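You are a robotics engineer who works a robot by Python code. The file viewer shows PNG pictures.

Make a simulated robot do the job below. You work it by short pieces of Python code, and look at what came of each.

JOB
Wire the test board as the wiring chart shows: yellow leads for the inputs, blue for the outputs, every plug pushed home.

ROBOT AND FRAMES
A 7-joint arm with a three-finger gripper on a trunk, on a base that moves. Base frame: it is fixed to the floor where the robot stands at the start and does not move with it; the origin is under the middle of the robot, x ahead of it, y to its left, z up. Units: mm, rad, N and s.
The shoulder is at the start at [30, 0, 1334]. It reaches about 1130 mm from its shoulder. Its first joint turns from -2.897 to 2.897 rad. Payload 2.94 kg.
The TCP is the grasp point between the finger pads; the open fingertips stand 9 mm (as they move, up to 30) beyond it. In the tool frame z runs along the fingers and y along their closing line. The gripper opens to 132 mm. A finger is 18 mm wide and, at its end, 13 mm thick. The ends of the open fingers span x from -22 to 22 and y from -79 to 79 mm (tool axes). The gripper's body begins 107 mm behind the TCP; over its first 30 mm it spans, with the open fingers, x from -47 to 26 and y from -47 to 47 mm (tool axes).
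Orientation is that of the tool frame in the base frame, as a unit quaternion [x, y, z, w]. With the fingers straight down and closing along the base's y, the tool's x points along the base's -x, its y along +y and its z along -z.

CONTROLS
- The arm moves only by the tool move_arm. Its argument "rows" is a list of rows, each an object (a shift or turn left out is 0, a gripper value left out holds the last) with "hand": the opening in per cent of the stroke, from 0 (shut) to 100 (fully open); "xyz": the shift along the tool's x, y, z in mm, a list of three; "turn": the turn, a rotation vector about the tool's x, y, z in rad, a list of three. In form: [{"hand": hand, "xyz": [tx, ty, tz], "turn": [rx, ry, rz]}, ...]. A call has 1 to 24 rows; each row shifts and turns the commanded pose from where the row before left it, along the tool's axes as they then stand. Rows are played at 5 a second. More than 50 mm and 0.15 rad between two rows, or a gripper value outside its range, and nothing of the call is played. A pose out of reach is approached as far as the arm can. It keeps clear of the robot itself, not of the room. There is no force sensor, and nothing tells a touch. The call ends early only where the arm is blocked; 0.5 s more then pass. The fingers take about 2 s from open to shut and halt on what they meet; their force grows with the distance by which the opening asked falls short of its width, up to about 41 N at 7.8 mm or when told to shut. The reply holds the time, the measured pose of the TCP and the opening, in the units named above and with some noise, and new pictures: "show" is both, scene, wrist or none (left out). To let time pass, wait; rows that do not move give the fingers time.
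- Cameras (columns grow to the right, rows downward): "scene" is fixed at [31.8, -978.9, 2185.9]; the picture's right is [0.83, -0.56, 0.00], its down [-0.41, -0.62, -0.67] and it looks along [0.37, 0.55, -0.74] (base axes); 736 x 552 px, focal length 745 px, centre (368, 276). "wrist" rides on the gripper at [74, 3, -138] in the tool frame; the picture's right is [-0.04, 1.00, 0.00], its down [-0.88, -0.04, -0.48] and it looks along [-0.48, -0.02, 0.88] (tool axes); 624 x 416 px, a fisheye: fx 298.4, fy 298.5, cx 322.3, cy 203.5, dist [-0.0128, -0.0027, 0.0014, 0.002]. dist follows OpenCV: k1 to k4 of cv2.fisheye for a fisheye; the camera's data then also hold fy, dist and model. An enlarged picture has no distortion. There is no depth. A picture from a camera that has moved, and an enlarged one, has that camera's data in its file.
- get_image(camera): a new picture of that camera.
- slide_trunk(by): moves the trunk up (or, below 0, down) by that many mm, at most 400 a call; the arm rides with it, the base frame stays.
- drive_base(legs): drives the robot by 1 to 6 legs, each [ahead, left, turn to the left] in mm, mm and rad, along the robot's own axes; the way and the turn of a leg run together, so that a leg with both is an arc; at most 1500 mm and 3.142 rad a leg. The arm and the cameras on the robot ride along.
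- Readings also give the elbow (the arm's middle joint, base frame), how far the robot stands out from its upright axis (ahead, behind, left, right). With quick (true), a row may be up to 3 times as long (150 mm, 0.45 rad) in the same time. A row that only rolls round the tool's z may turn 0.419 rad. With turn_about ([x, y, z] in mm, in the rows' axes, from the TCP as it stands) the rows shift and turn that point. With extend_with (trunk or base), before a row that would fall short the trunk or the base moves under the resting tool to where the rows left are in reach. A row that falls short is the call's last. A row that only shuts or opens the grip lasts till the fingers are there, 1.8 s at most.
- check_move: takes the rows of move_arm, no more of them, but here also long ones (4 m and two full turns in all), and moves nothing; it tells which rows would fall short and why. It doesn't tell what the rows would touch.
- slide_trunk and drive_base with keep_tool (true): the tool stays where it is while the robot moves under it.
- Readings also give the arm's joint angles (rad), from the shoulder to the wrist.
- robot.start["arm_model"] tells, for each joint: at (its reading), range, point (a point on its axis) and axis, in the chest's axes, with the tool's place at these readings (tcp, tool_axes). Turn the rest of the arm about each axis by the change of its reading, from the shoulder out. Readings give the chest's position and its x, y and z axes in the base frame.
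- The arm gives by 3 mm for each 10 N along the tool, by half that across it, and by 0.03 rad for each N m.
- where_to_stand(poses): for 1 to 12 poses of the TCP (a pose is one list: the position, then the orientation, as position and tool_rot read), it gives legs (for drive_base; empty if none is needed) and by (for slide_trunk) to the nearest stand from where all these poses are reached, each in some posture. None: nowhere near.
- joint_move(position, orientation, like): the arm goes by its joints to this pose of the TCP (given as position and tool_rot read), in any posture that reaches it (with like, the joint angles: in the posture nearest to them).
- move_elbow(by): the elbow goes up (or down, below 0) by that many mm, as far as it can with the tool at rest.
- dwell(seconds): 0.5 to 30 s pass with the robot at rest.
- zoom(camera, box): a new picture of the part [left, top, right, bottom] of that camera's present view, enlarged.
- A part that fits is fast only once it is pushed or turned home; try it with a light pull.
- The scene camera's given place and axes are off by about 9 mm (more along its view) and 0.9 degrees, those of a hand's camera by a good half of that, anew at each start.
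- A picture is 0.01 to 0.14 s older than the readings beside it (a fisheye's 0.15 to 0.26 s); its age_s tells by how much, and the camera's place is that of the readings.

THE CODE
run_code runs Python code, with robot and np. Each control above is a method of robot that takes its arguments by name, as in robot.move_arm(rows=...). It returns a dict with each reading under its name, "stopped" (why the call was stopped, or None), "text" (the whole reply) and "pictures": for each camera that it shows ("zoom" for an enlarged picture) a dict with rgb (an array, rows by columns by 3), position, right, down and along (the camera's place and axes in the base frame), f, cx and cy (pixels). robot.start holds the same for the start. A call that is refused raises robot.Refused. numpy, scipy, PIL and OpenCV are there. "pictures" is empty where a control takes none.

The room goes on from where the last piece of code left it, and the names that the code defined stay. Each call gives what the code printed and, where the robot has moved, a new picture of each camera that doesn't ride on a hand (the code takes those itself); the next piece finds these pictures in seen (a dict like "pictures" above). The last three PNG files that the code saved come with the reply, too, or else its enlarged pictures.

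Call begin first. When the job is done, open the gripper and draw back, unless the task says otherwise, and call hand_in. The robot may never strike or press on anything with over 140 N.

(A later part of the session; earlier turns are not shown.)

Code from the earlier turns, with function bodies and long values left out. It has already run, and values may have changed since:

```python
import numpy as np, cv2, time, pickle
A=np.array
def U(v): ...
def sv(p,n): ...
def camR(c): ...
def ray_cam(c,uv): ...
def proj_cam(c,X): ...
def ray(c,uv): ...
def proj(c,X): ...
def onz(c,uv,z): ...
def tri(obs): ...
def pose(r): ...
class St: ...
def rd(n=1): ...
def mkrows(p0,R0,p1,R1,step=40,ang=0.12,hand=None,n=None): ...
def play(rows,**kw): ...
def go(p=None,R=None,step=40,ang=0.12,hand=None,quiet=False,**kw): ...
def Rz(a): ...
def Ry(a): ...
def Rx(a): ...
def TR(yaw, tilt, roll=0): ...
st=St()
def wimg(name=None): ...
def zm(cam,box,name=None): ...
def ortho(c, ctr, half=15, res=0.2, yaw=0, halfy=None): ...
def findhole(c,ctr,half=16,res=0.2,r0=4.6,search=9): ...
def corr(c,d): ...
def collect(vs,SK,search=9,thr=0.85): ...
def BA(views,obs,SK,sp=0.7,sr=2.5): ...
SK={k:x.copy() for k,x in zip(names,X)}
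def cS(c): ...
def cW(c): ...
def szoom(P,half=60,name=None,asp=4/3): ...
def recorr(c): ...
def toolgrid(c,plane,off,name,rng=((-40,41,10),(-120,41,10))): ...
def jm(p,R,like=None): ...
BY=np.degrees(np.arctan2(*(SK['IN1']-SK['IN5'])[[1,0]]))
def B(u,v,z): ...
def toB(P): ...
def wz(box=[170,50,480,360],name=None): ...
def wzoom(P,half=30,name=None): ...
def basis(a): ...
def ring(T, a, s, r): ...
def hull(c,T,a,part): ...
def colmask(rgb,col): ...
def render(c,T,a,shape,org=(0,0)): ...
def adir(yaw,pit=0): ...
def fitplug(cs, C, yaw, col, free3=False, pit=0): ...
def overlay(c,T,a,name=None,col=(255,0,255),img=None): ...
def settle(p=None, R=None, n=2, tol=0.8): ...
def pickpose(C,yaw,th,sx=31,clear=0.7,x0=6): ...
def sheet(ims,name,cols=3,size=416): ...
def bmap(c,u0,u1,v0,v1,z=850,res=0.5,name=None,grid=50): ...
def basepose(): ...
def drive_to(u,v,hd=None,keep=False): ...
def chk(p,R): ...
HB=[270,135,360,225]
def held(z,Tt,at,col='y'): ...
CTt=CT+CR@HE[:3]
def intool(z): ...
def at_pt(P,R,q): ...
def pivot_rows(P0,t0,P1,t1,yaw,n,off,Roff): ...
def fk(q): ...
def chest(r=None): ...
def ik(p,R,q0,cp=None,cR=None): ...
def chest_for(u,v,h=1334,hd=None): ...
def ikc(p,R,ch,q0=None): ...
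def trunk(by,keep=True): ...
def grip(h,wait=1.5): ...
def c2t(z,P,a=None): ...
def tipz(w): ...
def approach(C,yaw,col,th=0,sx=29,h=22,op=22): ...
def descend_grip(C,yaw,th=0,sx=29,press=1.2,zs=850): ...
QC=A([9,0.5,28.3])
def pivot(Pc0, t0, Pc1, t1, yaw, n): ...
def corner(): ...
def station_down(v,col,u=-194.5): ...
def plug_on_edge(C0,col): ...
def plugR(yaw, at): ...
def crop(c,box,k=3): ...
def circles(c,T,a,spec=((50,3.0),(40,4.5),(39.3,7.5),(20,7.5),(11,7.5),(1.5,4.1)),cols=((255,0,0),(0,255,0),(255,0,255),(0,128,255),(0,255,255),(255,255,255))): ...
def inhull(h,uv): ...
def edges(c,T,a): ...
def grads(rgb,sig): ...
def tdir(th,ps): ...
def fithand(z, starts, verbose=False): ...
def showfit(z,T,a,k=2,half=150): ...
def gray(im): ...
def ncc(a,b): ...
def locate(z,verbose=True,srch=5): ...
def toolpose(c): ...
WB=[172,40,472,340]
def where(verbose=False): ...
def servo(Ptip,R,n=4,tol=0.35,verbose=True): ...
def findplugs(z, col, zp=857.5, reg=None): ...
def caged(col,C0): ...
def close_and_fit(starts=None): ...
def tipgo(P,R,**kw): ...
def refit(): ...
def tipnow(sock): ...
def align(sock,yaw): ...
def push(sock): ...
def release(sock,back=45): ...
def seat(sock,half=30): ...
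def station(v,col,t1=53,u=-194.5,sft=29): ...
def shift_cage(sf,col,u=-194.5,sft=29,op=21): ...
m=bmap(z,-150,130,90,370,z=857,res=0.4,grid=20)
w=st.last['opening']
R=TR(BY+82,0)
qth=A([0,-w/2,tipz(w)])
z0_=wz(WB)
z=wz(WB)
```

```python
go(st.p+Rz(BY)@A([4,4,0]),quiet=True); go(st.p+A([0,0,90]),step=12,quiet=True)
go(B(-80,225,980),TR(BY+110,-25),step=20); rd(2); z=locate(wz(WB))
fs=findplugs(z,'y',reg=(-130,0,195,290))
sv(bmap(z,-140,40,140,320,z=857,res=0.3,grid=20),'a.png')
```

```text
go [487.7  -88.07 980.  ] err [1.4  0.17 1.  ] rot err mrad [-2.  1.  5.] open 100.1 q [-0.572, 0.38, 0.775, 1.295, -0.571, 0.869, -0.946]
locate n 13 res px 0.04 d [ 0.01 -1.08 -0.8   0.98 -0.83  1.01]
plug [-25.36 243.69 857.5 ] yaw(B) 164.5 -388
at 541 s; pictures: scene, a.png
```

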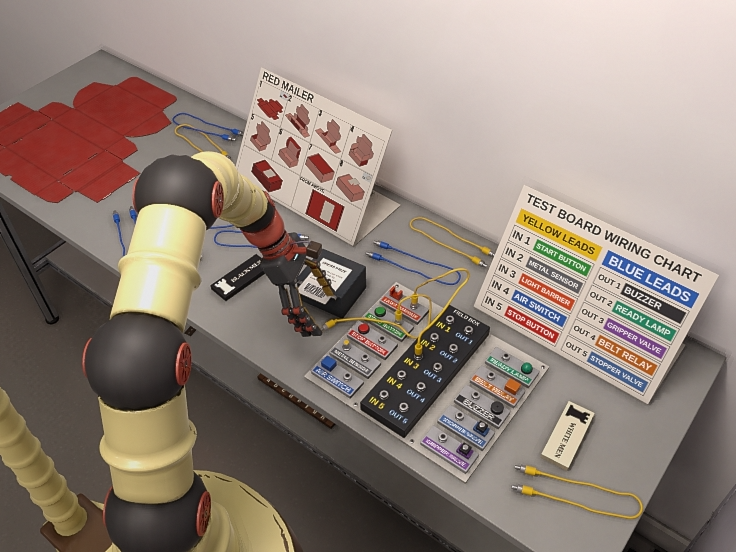

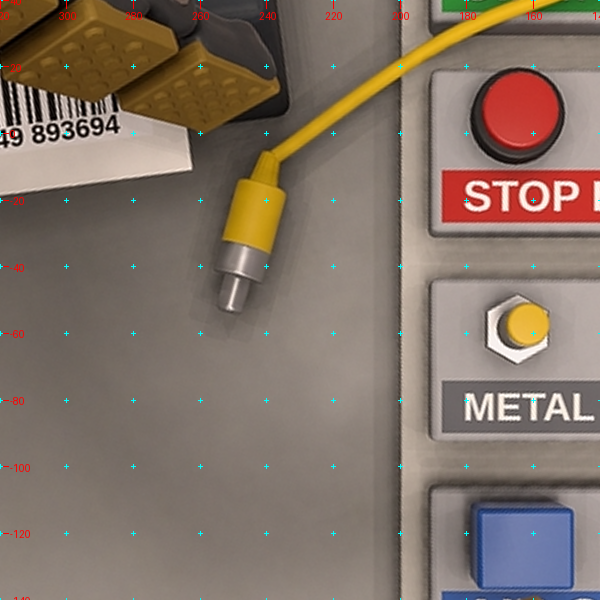

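```python
C,yw=fs[0][0],fs[0][1]; a=adir(yw)
go(st.p+A([0,0,30])+Rz(BY)@A([-20,0,0]),quiet=True); grip(20,1.0)
R=TR(BY+176,-10); t=np.radians(10)
q0=A([0,0.5,28.3-(7.5/np.cos(t)-22*np.tan(t))]); p=at_pt(C+a*11,R,q0)
go(p-R[:,2]*90,R,step=20,ang=0.1); print(settle(p-R[:,2]*25,R))
z=wzoom(C,60); f=fitplug([z],C,yw,'y'); print(toB(f[0]),f[1]-BY,f[3])
sheet([z,szoom(C+A([0,0,35]),70)],'a.png',2,700)
```

```text
go [503.26 -58.11 970.32] err [ 2.24 -0.19  0.18] rot err mrad [ 2. -3.  0.] open 25.9 q [-0.44, 0.368, 0.658, 1.473, -0.178, 0.485, -2.491]
go [514.19 -55.31 906.31] err [ 3.11 -0.19 -2.11] rot err mrad [ 1. -3.  0.] open 25.9 q [-0.429, 0.496, 0.681, 1.398, -0.202, 0.414, -2.473]
go [511.37 -55.92 906.98] err [ 3.43 -0.88  0.22] rot err mrad [ 4. -9.  0.] open 25.9 q [-0.433, 0.485, 0.684, 1.407, -0.206, 0.41, -2.466]
[ 0.51 -1.49  0.69]
[-26.92 243.43 857.5 ] 164.28703590940404 -384.8156550320675
at 554 s; pictures: scene, a.png
```

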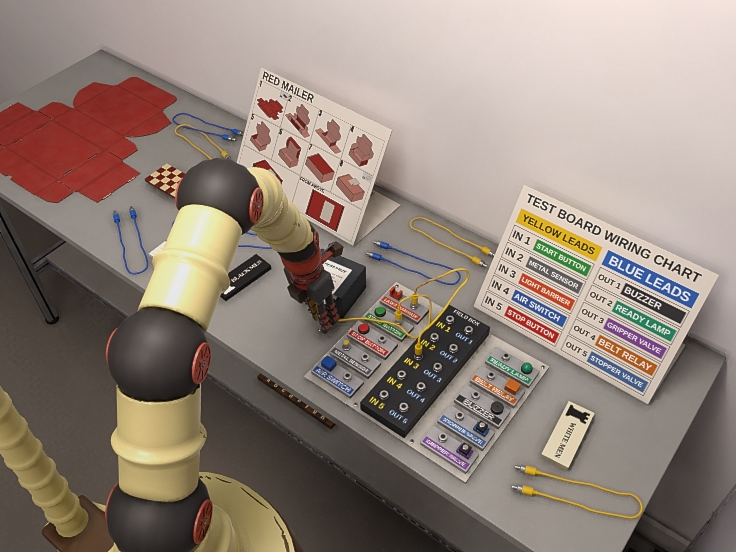

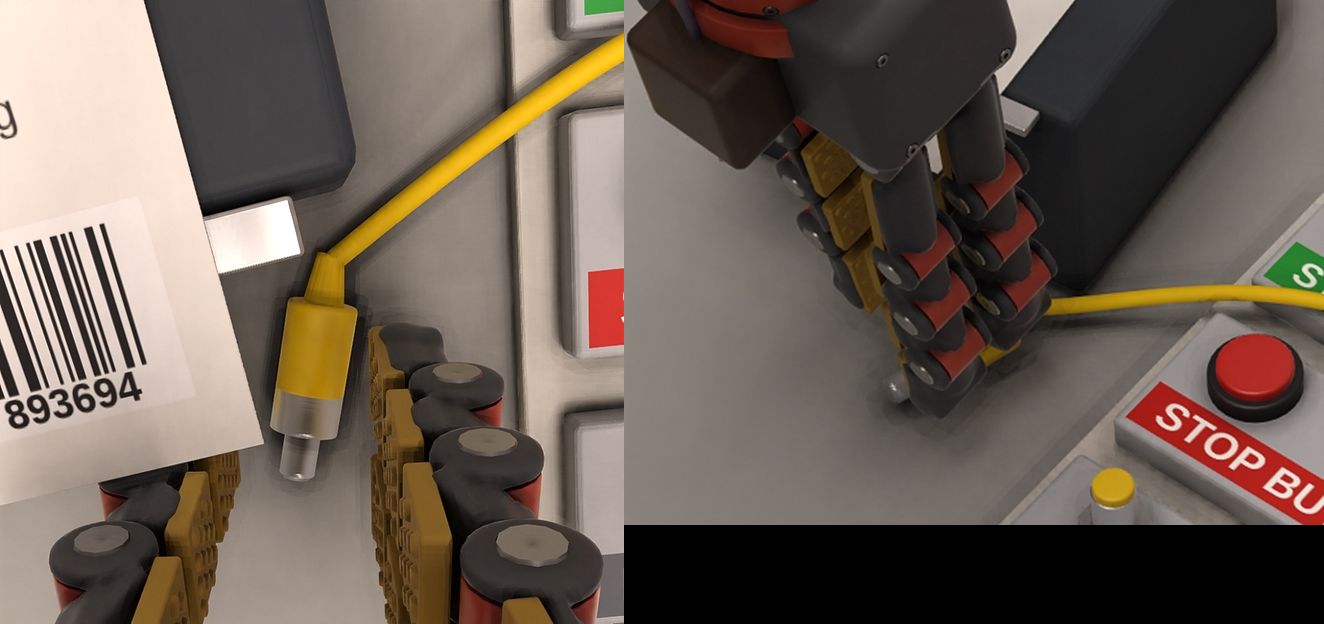

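```python
go(st.p+R[:,2]*22,step=8,quiet=True); e=rd(1)[0]-p; print(e)
go(st.p-A([0,0,e[2]+1.0]),quiet=True); print(rd(1)[0]-p)
print(grip(0,2.0),A(st.last['position'])-p)
go(st.p-R[:,2]*12,step=4,quiet=True); print(rd(2)[2]); i0=wz(HB)
if st.last['opening']>13:
    go(st.p+Rz(BY)@A([-50,0,25]),step=12,quiet=True)
    go(B(-140,255,915),TR(BY+100,0),step=12,ang=0.1); rd(1)
sheet([i0,wz(HB),szoom(B(-40,180,880),150)],'a.png',3,560)
```

```text
[-2.8  -1.08  3.91]
[-2.5  -0.88  0.71]
14.9 [-2.   -0.78  0.61]
14.9
go [421.29 -78.56 915.  ] err [ 1.61  0.06 -1.1 ] rot err mrad [-3. -5. -0.] open 14.9 q [-0.478, 0.372, 0.747, 1.504, -0.012, 0.511, -1.267]
at 567 s; pictures: scene, a.png
```

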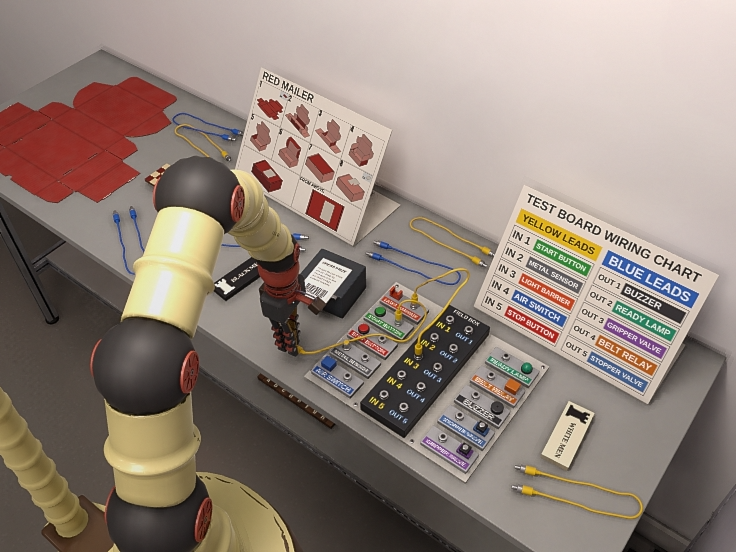

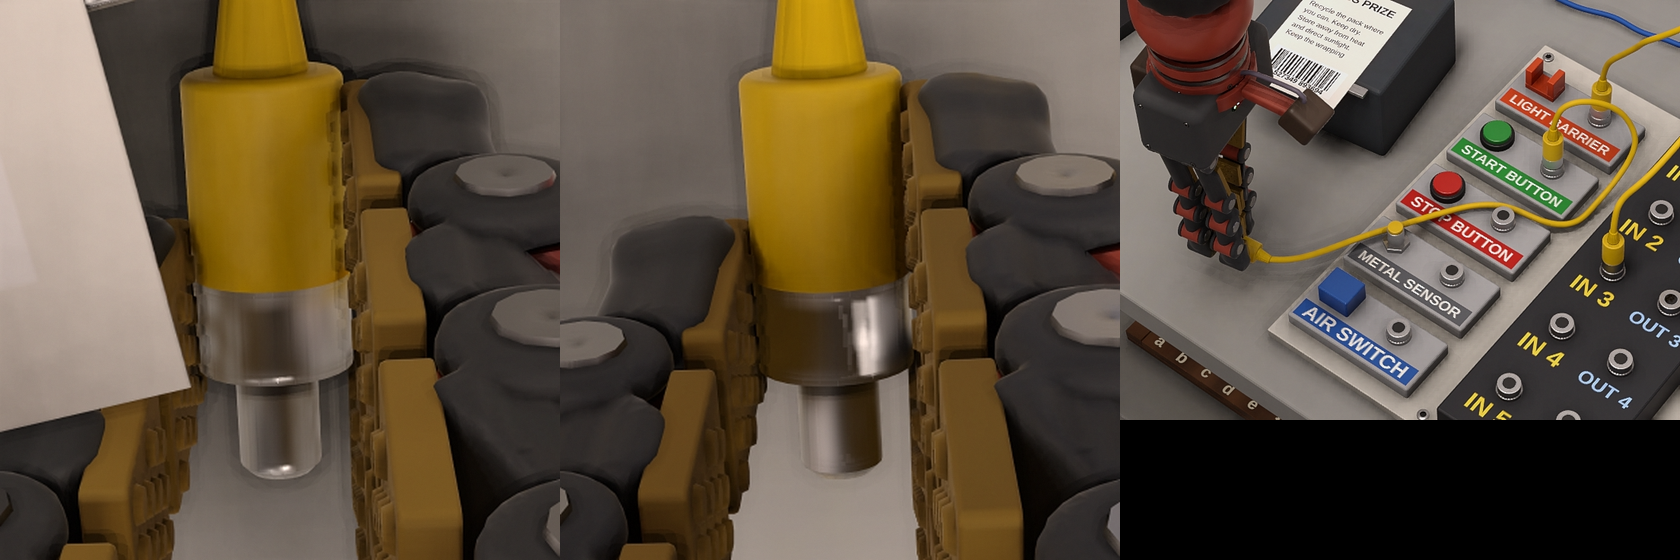

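```python
go(B(-130,280,1000),TR(BY+110,-5),step=15,quiet=True); go(B(-185,370,1010),step=15,quiet=True); rd(2); a1=szoom(B(-40,200,920),190)
R=TR(BY+90,-10); P0=B(-194.5,255,857.5)
go(at_pt(P0+A([0,0,60])+Rz(BY)@A([0,40,0]),R,q0),R,step=15,quiet=True); go(at_pt(P0+A([0,0,15])+Rz(BY)@A([0,15,0]),R,q0),R,step=15,quiet=True)
print(settle(at_pt(P0+A([0,0,8]),R,q0),R)); a2=szoom(B(-40,200,920),190)
sheet([a1,a2],'a.png',2,700)
```

```text
[-0.21  0.17 -0.29]
at 580 s; pictures: scene, a.png
```

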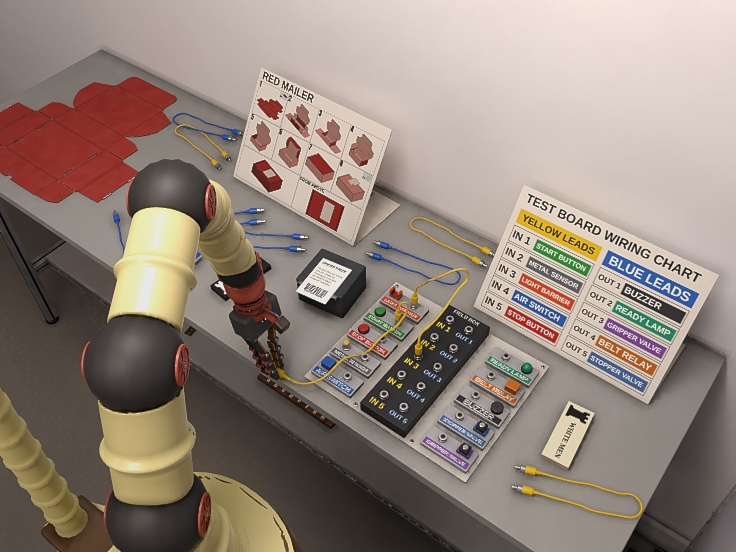

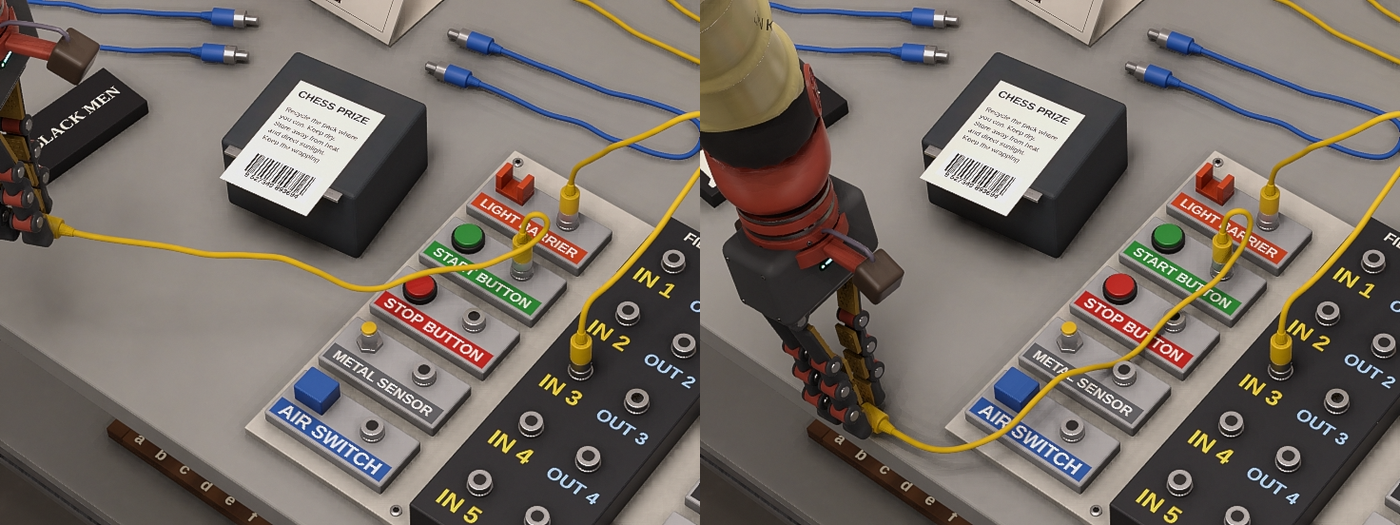

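```python
go(st.p-A([0,0,7.5]),step=4,quiet=True); print(grip(14,1.0))
b=toB(corner()); print(b)
Pc=B(b[0],b[1],b[2]); pivot(Pc,-10,B(-194.5,b[1],850.8),0,BY+90,4)
sf,Ct,im0=plug_on_edge(B(-194,b[1]-5,857.5),'y')
b=toB(corner()); Pc0=B(b[0],b[1],850.6); Pc1=B(-194.8,b[1]+np.clip(sf-29,-12,8),850.6)
pivot(Pc0,0,Pc1,53,BY+90,16); b=toB(corner()); print('corner',b,st.last['joint angles'])
sf,T,a,im=caged('y',B(-192,b[1]-3,857.5))
sheet([im0,im,wimg()],'a.png',3,520)
```

```text
18.7
[-194.45  246.37  855.17]
plug [-192.28  260.59  857.5 ] 104.2 -345 tool [-5.47 -0.39 21.86] [-0.97  0.24  0.  ] s_foot 43.8
corner [-194.23  252.59  851.39] [-0.038, 0.154, 1.506, 1.136, 1.347, 0.962, -2.721]
in hand: score -43.1 rear [-7.3   2.19 43.68] theta 60.0 psi -4.0 tip [-27.27  -0.62  78.23] s_corner 45.8
s_foot 61.3
at 589 s; pictures: scene, a.png
```

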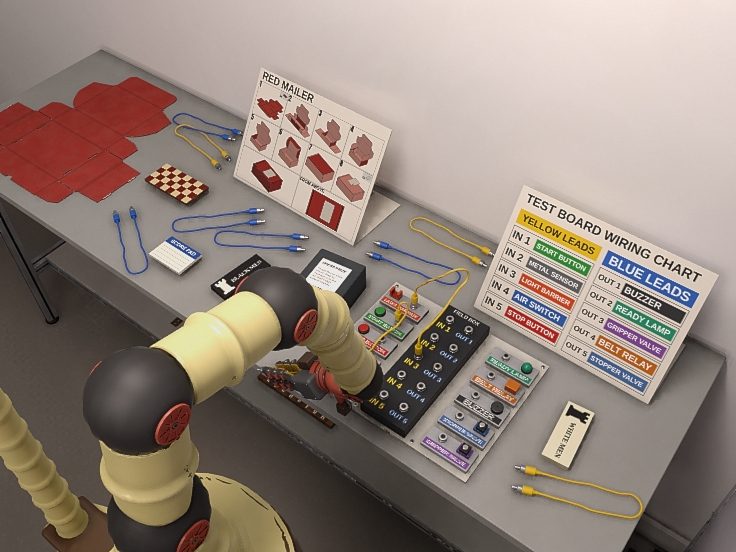

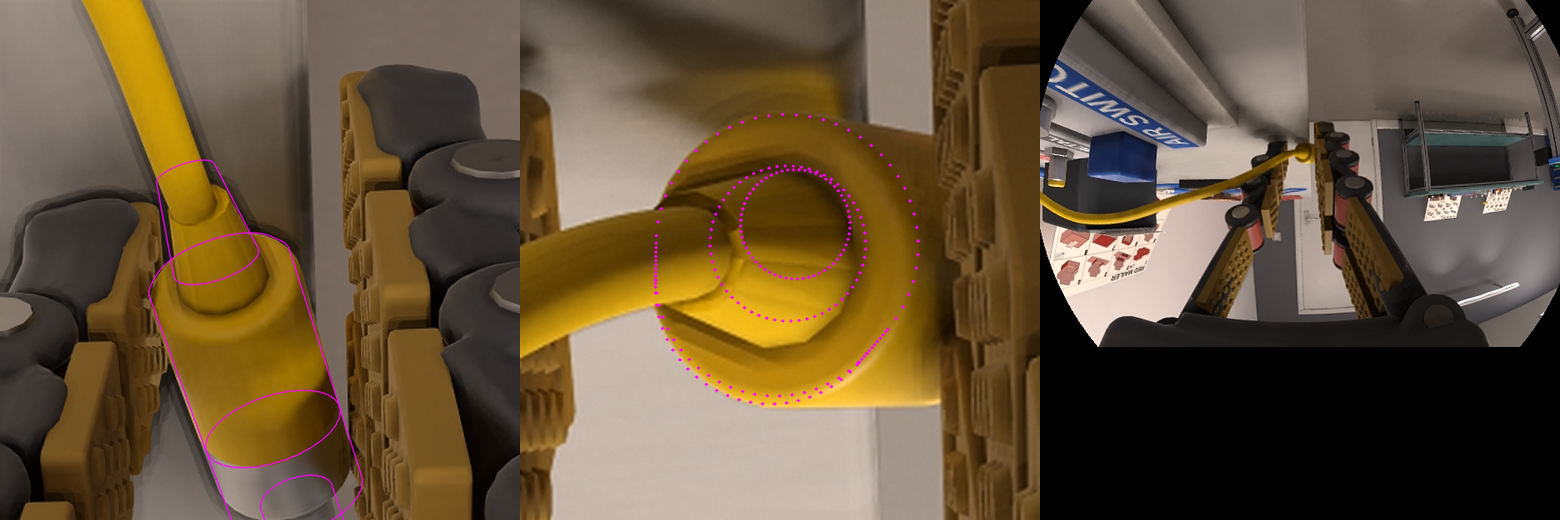

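```python
def rearguess(z,uv,dpx):
    c=intool(z); return CTt+ray(c,uv)[0]*14.7*c['f']/dpx
z=wz(HB)
starts=[(A([x,2,zz]),th,ps) for x,zz in ((-2,33),(1,27)) for th in (58,66) for ps in (22,32)]
T,a=fithand(z,starts,True,pw=0); print((T-QC)@a)
sheet([z,showfit(z,T,a)],'a.png',2,620)
```

```text
-37.1 [-0.75  1.76 27.13] 63.5 25.0 tip [-16.94  18.65  59.57]
    -19.2 [-1.8   3.23 29.21] 61.0 32.0 tip [-18.22  24.43  58.89]
    -38.8 [-0.34  1.84 26.15] 63.4 24.5 tip [-16.62  18.45  58.69]
    -9.9 [-7.57  2.93 39.68] 70.3 31.3 tip [-19.09  23.71  71.85]
    -38.4 [-0.18  1.95 25.92] 62.4 24.4 tip [-17.06  18.5   58.19]
    -17.5 [ 0.57  1.43 24.44] 60.1 38.0 tip [-15.14  26.05  51.77]
    -39.1 [-0.13  1.82 25.65] 63.3 24.5 tip [-16.47  18.43  58.17]
    -5.4 [ 4.55  2.17 22.46] 65.2 31.9 tip [-9.67 23.31 53.29]
in hand: score -39.1 rear [-0.13  1.82 25.65] theta 63.3 psi 24.5 tip [-16.47  18.43  58.17] s_corner 22.0
42.12823093391297
at 589 s; pictures: a.png
```

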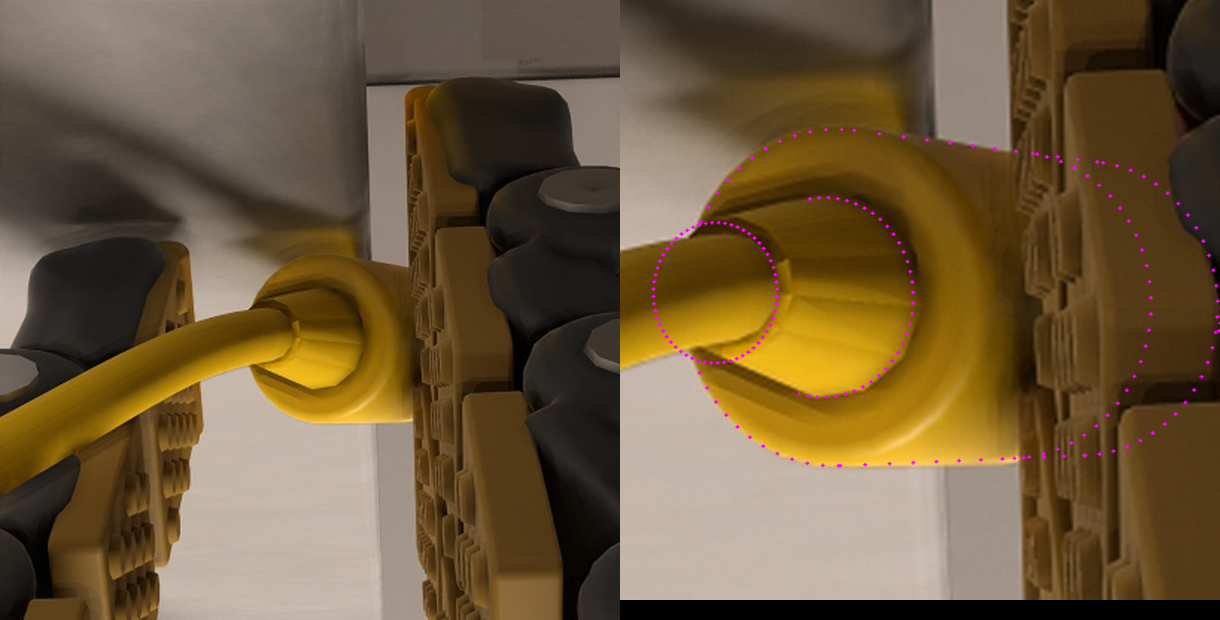

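```python
def caged(col,C0,extra=[]):
    z=wz(HB); f=fitplug([z],C0,BY+90,col); a=adir(f[1]); Ct,att=c2t(z,f[0],a)
    th=np.degrees(np.arctan2(att[2],-att[0])); ps=np.degrees(np.arcsin(att[1])); Pr=Ct-10*att; los=U(Pr-CTt)
    S=[(Pr+los*k,th+dt,ps*m) for k,dt,m in ((0,0,1),(5,0,0.8),(0,8,0.7))]+[(A([9,-2,14.]),54,15),(A([9,-1,12.]),62,24)]+extra
    T,a=fithand(z,S,pw=0); Pr=T-40*a
    th=np.degrees(np.arctan2(a[2],-a[0])); Rm=pose(st.last)[1]; fw=Rm.T@(Rz(BY)@A([0,1.,0]))
    tgt=A([10.3,0,14.0]) if th<56 else A([9.5,0,11.5])
    d=float((Pr-tgt)@fw); print('shift forward by %.1f'%d)
    return d,T,a,showfit(z,T,a)
def shift_cage(d,col,u=-194.5,op=21,extra=[]):
    if abs(st.last['opening']-op*1.32)>3: grip(op,0.7)
    b=toB(corner()); go(st.p+Rz(BY)@A([u-b[0],d,850.9-b[2]]),step=6,quiet=True); b=toB(corner()); print(b)
    d,T,a,im=caged(col,B(u+2,b[1]-1,857.5),extra); return d,im
d,im=shift_cage(16,'y',u=-196,op=29)
sheet([wz(HB),im],'a.png',2,620)
```

```text
[-196.47  269.74  851.17]
in hand: score 5.8 rear [ 8.13  1.61 10.6 ] theta 56.0 psi 24.3 tip [-12.28  18.06  40.82] s_corner 4.5
shift forward by -1.4
at 594 s; pictures: scene, a.png
```

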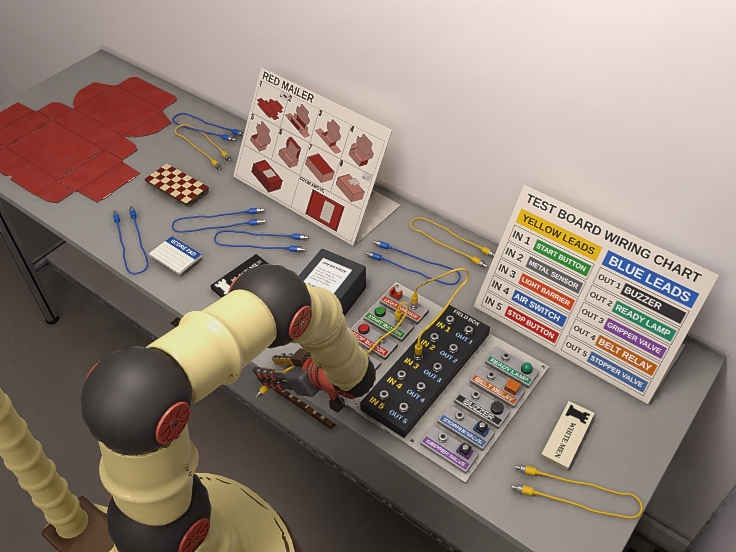

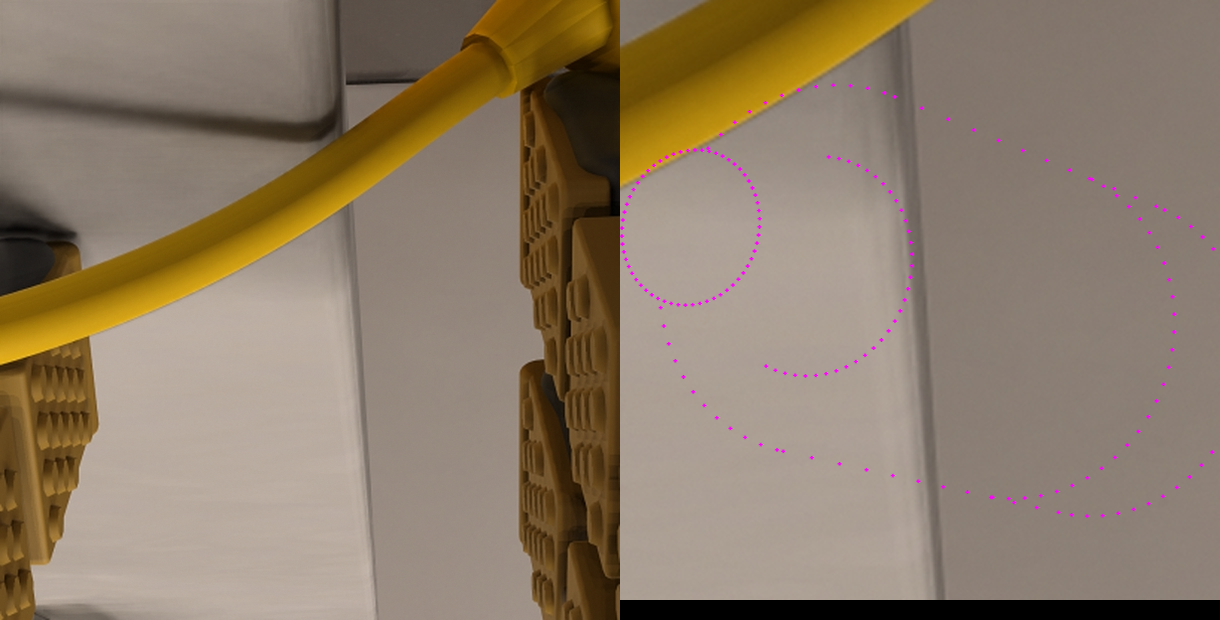

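```python
go(st.p+A([0,0,25])+Rz(BY)@A([-5,10,0]),step=8,quiet=True); go(st.p+A([0,0,50]),step=15,quiet=True); grip(60,0.7)
go(B(-215,255,950),TR(BY+100,-10),step=15,ang=0.1); rd(2)
zA=wz(WB); sA=szoom(B(-225,245,845),60)
sheet([zA,sA],'a.png',2,736)
```

```text
go [ 350.13 -102.25  950.  ] err [ 1.67 -0.45 -0.5 ] rot err mrad [-1.  1.  7.] open 78.9 q [-0.632, 0.164, 0.88, 1.569, -0.278, 0.618, -0.895]
at 602 s; pictures: scene, a.png
```

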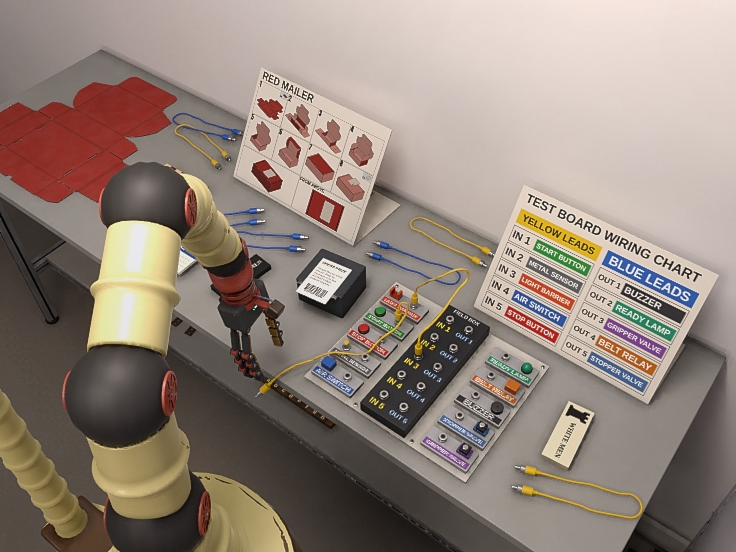

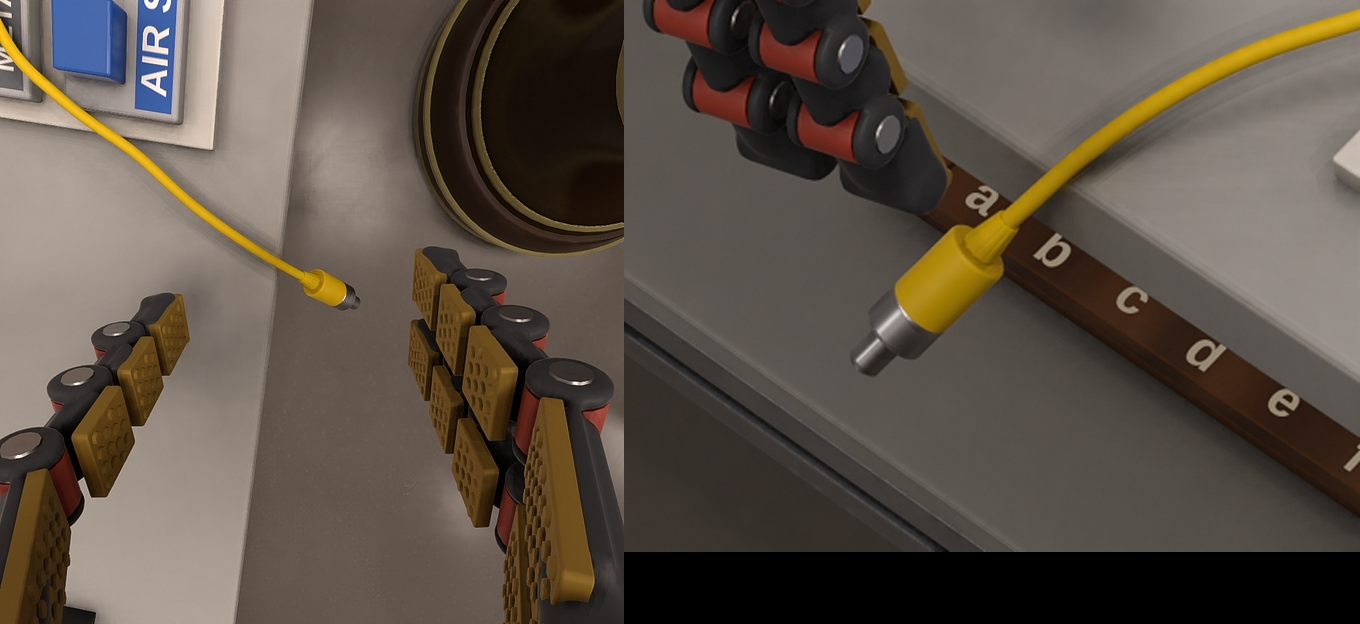

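```python
def tri_plug(z,s,tipw,tips,bootw,boots):
    T,r1=tri([(z,tipw),(s,tips)]); E,r2=tri([(z,bootw),(s,boots)]); a=U(T-E); ab=a@Rz(BY)
    print('tip',toB(T),r1,'boot',toB(E),r2,'len',np.linalg.norm(T-E),'yaw',np.degrees(np.arctan2(ab[1],ab[0])),'pitch',np.degrees(np.arcsin(-a[2])))
    return E+a*50,a
T,a=tri_plug(zA,sA,(357,303),(863-624,366),(305,277),(1009-624,220))
yw=np.degrees(np.arctan2(a[1],a[0])); pit=np.degrees(np.arcsin(-a[2]))
f=fitplug([zA,sA],T-30*a,yw,'y',True,pit); print(toB(f[0]),f[1]-BY,f[2],f[3])
a=adir(f[1],f[2]); T=f[0]+30*a
sheet([overlay(zA,T,a),overlay(sA,T,a)],'a.png',2,736)
```

```text
tip [-245.91  268.46  814.19] [0.1 0.1] boot [-213.43  251.34  846.96] [0.7 0.7] len 49.21114302180248 yaw 152.20387112365904 pitch 41.75314166486526
[-224.96  258.68  832.51] 152.34323012169742 40.21857532501889 -365.76662887902967
at 602 s; pictures: a.png
```

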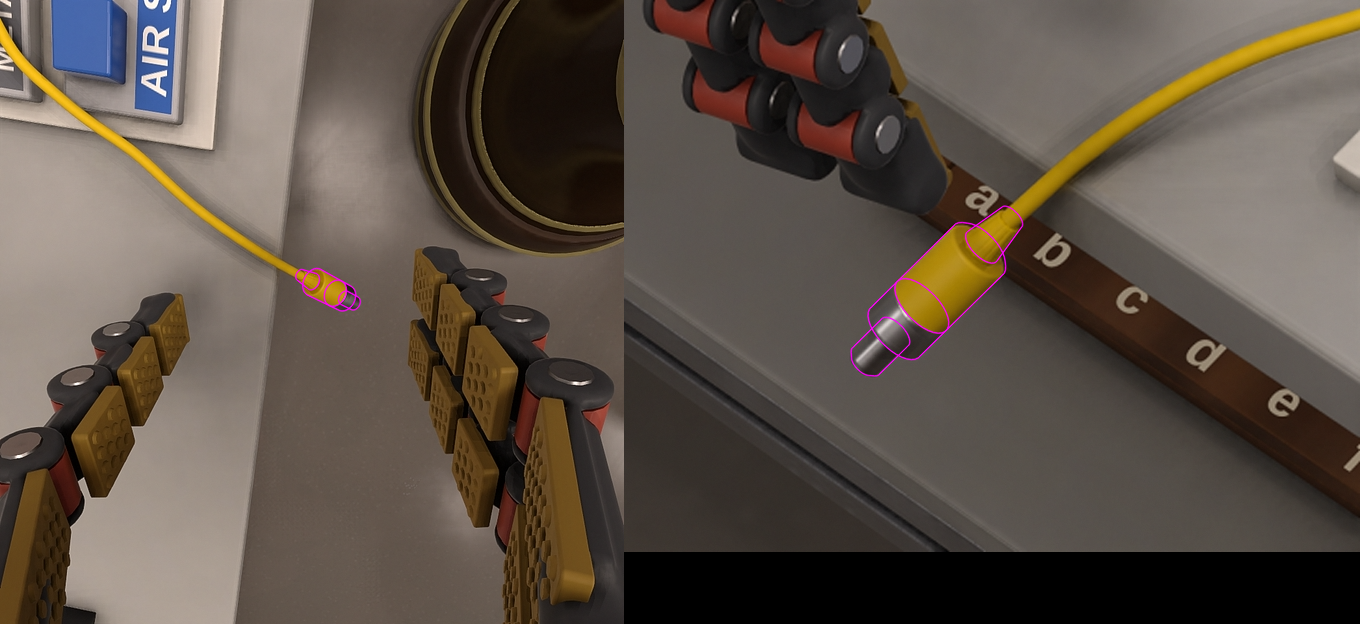

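```python
Prw=T-40*a; R=TR(BY+158,17); qr=A([10.5,0.6,12]); p=at_pt(Prw,R,qr)
grip(21,0.7); go(p-R[:,2]*70,R,step=15,ang=0.1,quiet=True); print(settle(p-R[:,2]*30,R))
z=wz(HB); Pr,at_=c2t(z,Prw,a); th=np.degrees(np.arctan2(at_[2],-at_[0])); ps=np.degrees(np.arcsin(at_[1])); print(Pr,th,ps)
T1,a1_=fithand(z,[(Pr,th,ps),(Pr+A([2,0,0]),th+3,ps),(Pr-A([2,0,0]),th-3,ps)],True,pw=0)
sheet([z,showfit(z,T1,a1_)],'a.png',2,620)
```

```text
go [ 361.   -103.41  920.45] err [ 3.3  -0.89 -0.35] rot err mrad [ 1. -6.  4.] open 27.3 q [-0.412, 0.318, 0.848, 1.45, 0.305, 0.752, -2.604]
go [ 347.36 -101.4   882.44] err [ 2.54 -1.8   0.66] rot err mrad [-7. -7.  1.] open 27.3 q [-0.433, 0.368, 0.881, 1.431, 0.332, 0.689, -2.616]
[-0.93  0.48 -0.1 ]
[12.    3.91 41.55] 57.6142514007172 -4.323337459787639
    -76.8 [11.09  2.87 43.6 ] 56.5 -4.1 tip [-10.93   0.04  76.88]
    -76.7 [10.95  2.86 43.96] 56.5 -4.0 tip [-11.09   0.03  77.22]
    -76.8 [11.06  2.87 43.67] 56.5 -4.1 tip [-10.95   0.04  76.94]
in hand: score -76.8 rear [11.09  2.87 43.6 ] theta 56.5 psi -4.1 tip [-10.93   0.04  76.88] s_corner 34.3
at 611 s; pictures: scene, a.png
```

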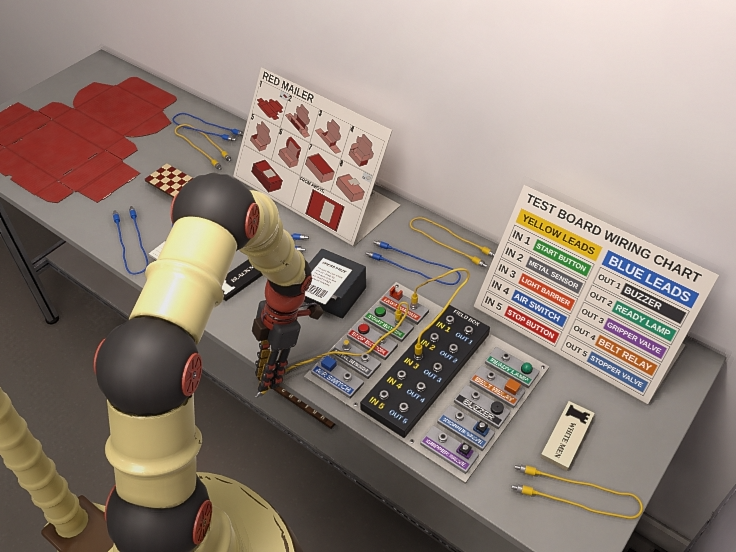

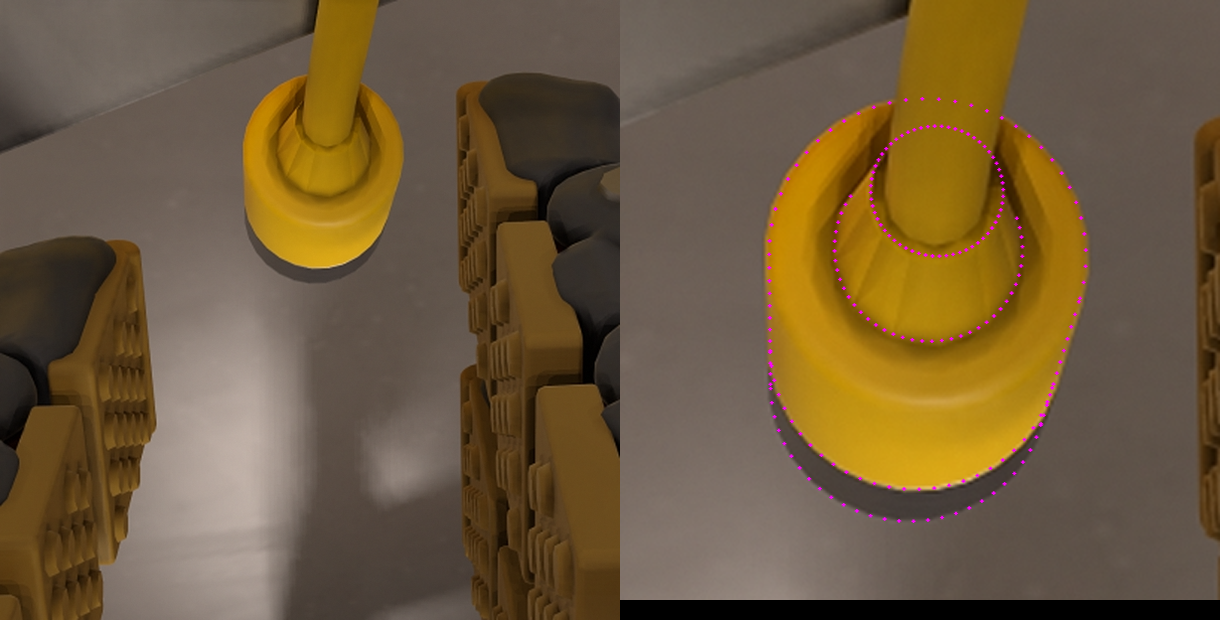

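```python
def air_finish(T1,a1_,qr=A([10.5,0.6,11.5])):
    Pr=T1-40*a1_; d=Pr-qr; d[1]-=10*np.clip(-a1_[1],-0.3,0.3)
    go(st.p+st.R@d,step=8,quiet=True); rd(1); z=wz(HB)
    th=np.degrees(np.arctan2(a1_[2],-a1_[0])); ps=np.degrees(np.arcsin(a1_[1]))
    T2,a2=fithand(z,[(Pr-d,th,ps),(Pr-d+A([1.5,0,0]),th+2,ps)],pw=0); Pr=T2-40*a2; d=Pr-qr
    if abs(d[0])>1.5 or abs(d[2])>2.5:
        if np.linalg.norm(d)>8: print('plug moved'); return showfit(z,T2,a2)
        go(st.p+st.R@A([d[0],0,d[2]]),quiet=True)
    o=grip(0,2.0); z=wz(HB); print('closed',o); th=np.degrees(np.arctan2(a2[2],-a2[0]))
    st.Tt,st.at=fithand(z,[(qr,th,1),(qr+A([-1.5,0,2]),th+2,1),(qr+A([1.5,0,-2]),th-3,1)])
    return showfit(z,st.Tt,st.at)
im=air_finish(T1,a1_); sv(im,'a.png')
```

```text
in hand: score -78.0 rear [10.64  1.8  11.16] theta 56.6 psi -4.1 tip [-11.31  -1.04  44.47] s_corner 7.6
closed 14.7
in hand: score -64.2 rear [10.78  0.93 10.4 ] theta 56.8 psi -0.1 tip [-11.11   0.86  43.88] s_corner 7.1
at 616 s; pictures: scene, a.png
```

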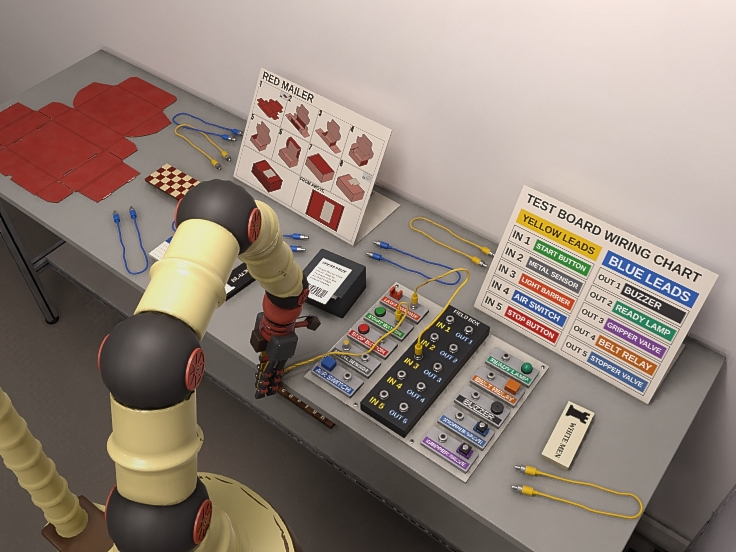

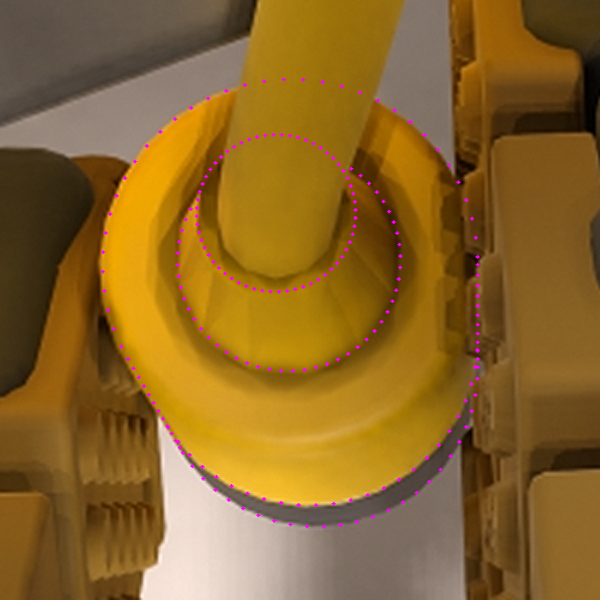

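```python
go(st.p+A([0,0,80]),step=15,quiet=True)
go(B(-150,220,1020),TR(BY+110,0),step=15,ang=0.1,quiet=True)
R=plugR(BY+90,st.at); tipgo(B(-50,100,1080),R,step=15,ang=0.1); rd(2)
zA=wz([130,0,480,350]); sA=szoom(B(60,40,980),150)
sheet([zA,sA],'a.png',2,736)
```

```text
go [ 551.88 -182.94 1122.8 ] err [1.92 2.04 0.3 ] rot err mrad [-3. -9.  5.] open 14.7 q [-0.426, 0.321, 0.599, 1.306, -0.571, 1.222, -0.874]
at 624 s; pictures: scene, a.png
```

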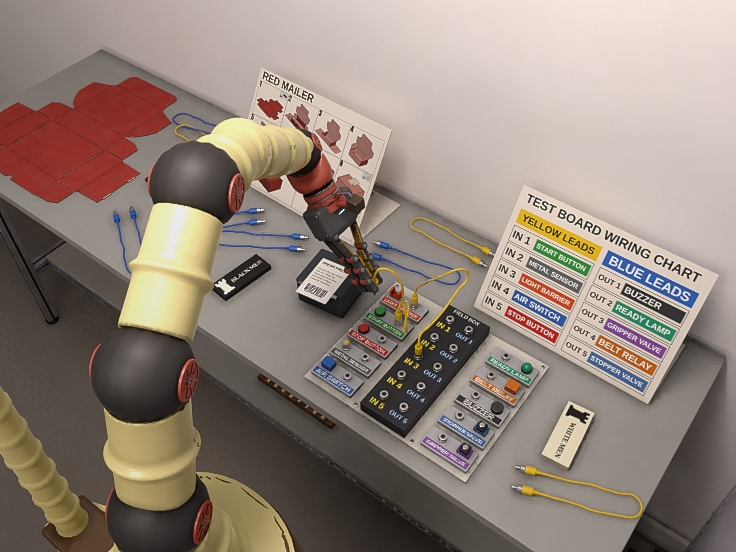

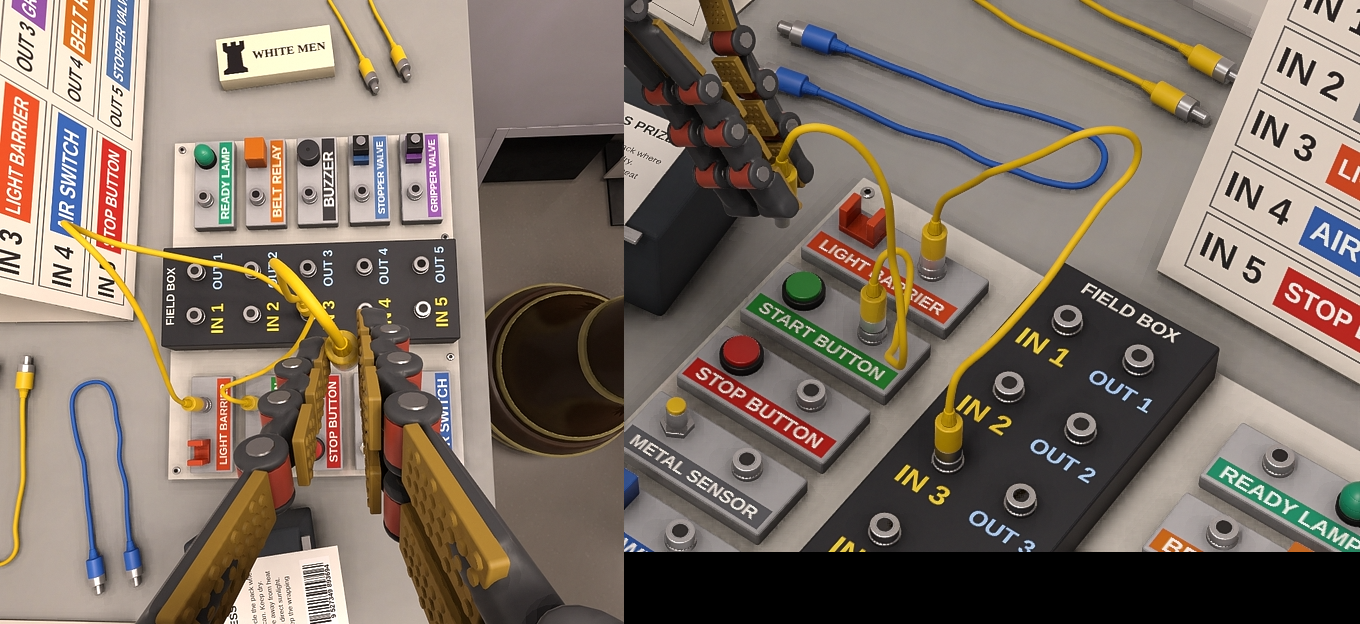

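```python
def tri_curve(z,pz,s,ps):
    # match polyline points in z with a polyline in s by epipolar distance
    ps=A(ps,float); t=np.linspace(0,len(ps)-1,300); d=np.stack([np.interp(t,np.arange(len(ps)),ps[:,i]) for i in (0,1)],1)
    out=[]
    for k,p in enumerate(pz):
        rs=[tri([(z,p),(s,q)]) for q in d[::2]]; e=A([r[1][0] for r in rs])
        loc=[i for i in range(len(e)) if e[i]<2.0 and e[i]<=e[max(0,i-1)] and e[i]<=e[min(len(e)-1,i+1)]]
        print(p,[np.round(toB(rs[i][0])).tolist() for i in loc])
sp=[(x-624,y) for x,y in [(935,218),(945,193),(985,173),(1030,157),(1070,137),(1105,129),(1130,136),(1137,160),(1120,185),(1085,225),(1050,272),(1015,318),(975,355),(955,378),(950,410)]]
tri_curve(zA,[(168,390),(150,350),(125,295),(95,257),(65,225),(100,243),(150,255),(200,263),(250,272),(280,280)],sA,sp)
```

```text
(168, 390) [[117.0, 106.0, 953.0], [205.0, 94.0, 787.0]]
(150, 350) [[110.0, 78.0, 995.0], [174.0, 57.0, 884.0]]
(125, 295) [[105.0, 47.0, 1034.0], [147.0, 25.0, 969.0]]
(95, 257) [[111.0, 29.0, 1054.0], [144.0, 9.0, 1010.0]]
(65, 225) [[133.0, 6.0, 1051.0]]
(100, 243) [[101.0, 25.0, 1065.0], [132.0, 4.0, 1022.0]]
(150, 255) [[68.0, 36.0, 1069.0], [103.0, 8.0, 1009.0]]
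(200, 263) [[34.0, 45.0, 1077.0], [71.0, 10.0, 997.0]]
(250, 272) [[10.0, 48.0, 1069.0], [35.0, 13.0, 983.0]]
(280, 280) [[12.0, 19.0, 977.0]]
at 624 s; pictures: none, as the robot has not moved
```

```python
R=plugR(BY+145,st.at); Ph=SK['IN1']+A([0,0,22])
tipgo(Ph-R[:,2]*170,R,step=15,ang=0.1); tipgo(Ph-R[:,2]*70,R,step=12); rd(1); a1=szoom(B(80,50,980),150)
tipgo(Ph,R,step=10); rd(1)
sheet([a1,szoom(B(80,50,980),150),wz(WB)],'a.png',3,600)
```

```text
go [ 637.87 -183.77 1105.09] err [1.83 1.07 2.31] rot err mrad [-0. -7.  5.] open 14.7 q [-0.304, 0.18, 0.663, 1.501, -0.885, 0.593, -1.539]
go [ 690.29 -199.53 1021.4 ] err [1.71 3.33 1.9 ] rot err mrad [-2. -7.  2.] open 14.7 q [-0.234, 0.351, 0.716, 1.361, -1.002, 0.506, -1.461]
go [ 726.98 -210.56  962.82] err [2.12 3.06 1.18] rot err mrad [-2. -7.  2.] open 14.7 q [-0.187, 0.492, 0.73, 1.239, -1.068, 0.463, -1.428]
at 631 s; pictures: scene, a.png
```

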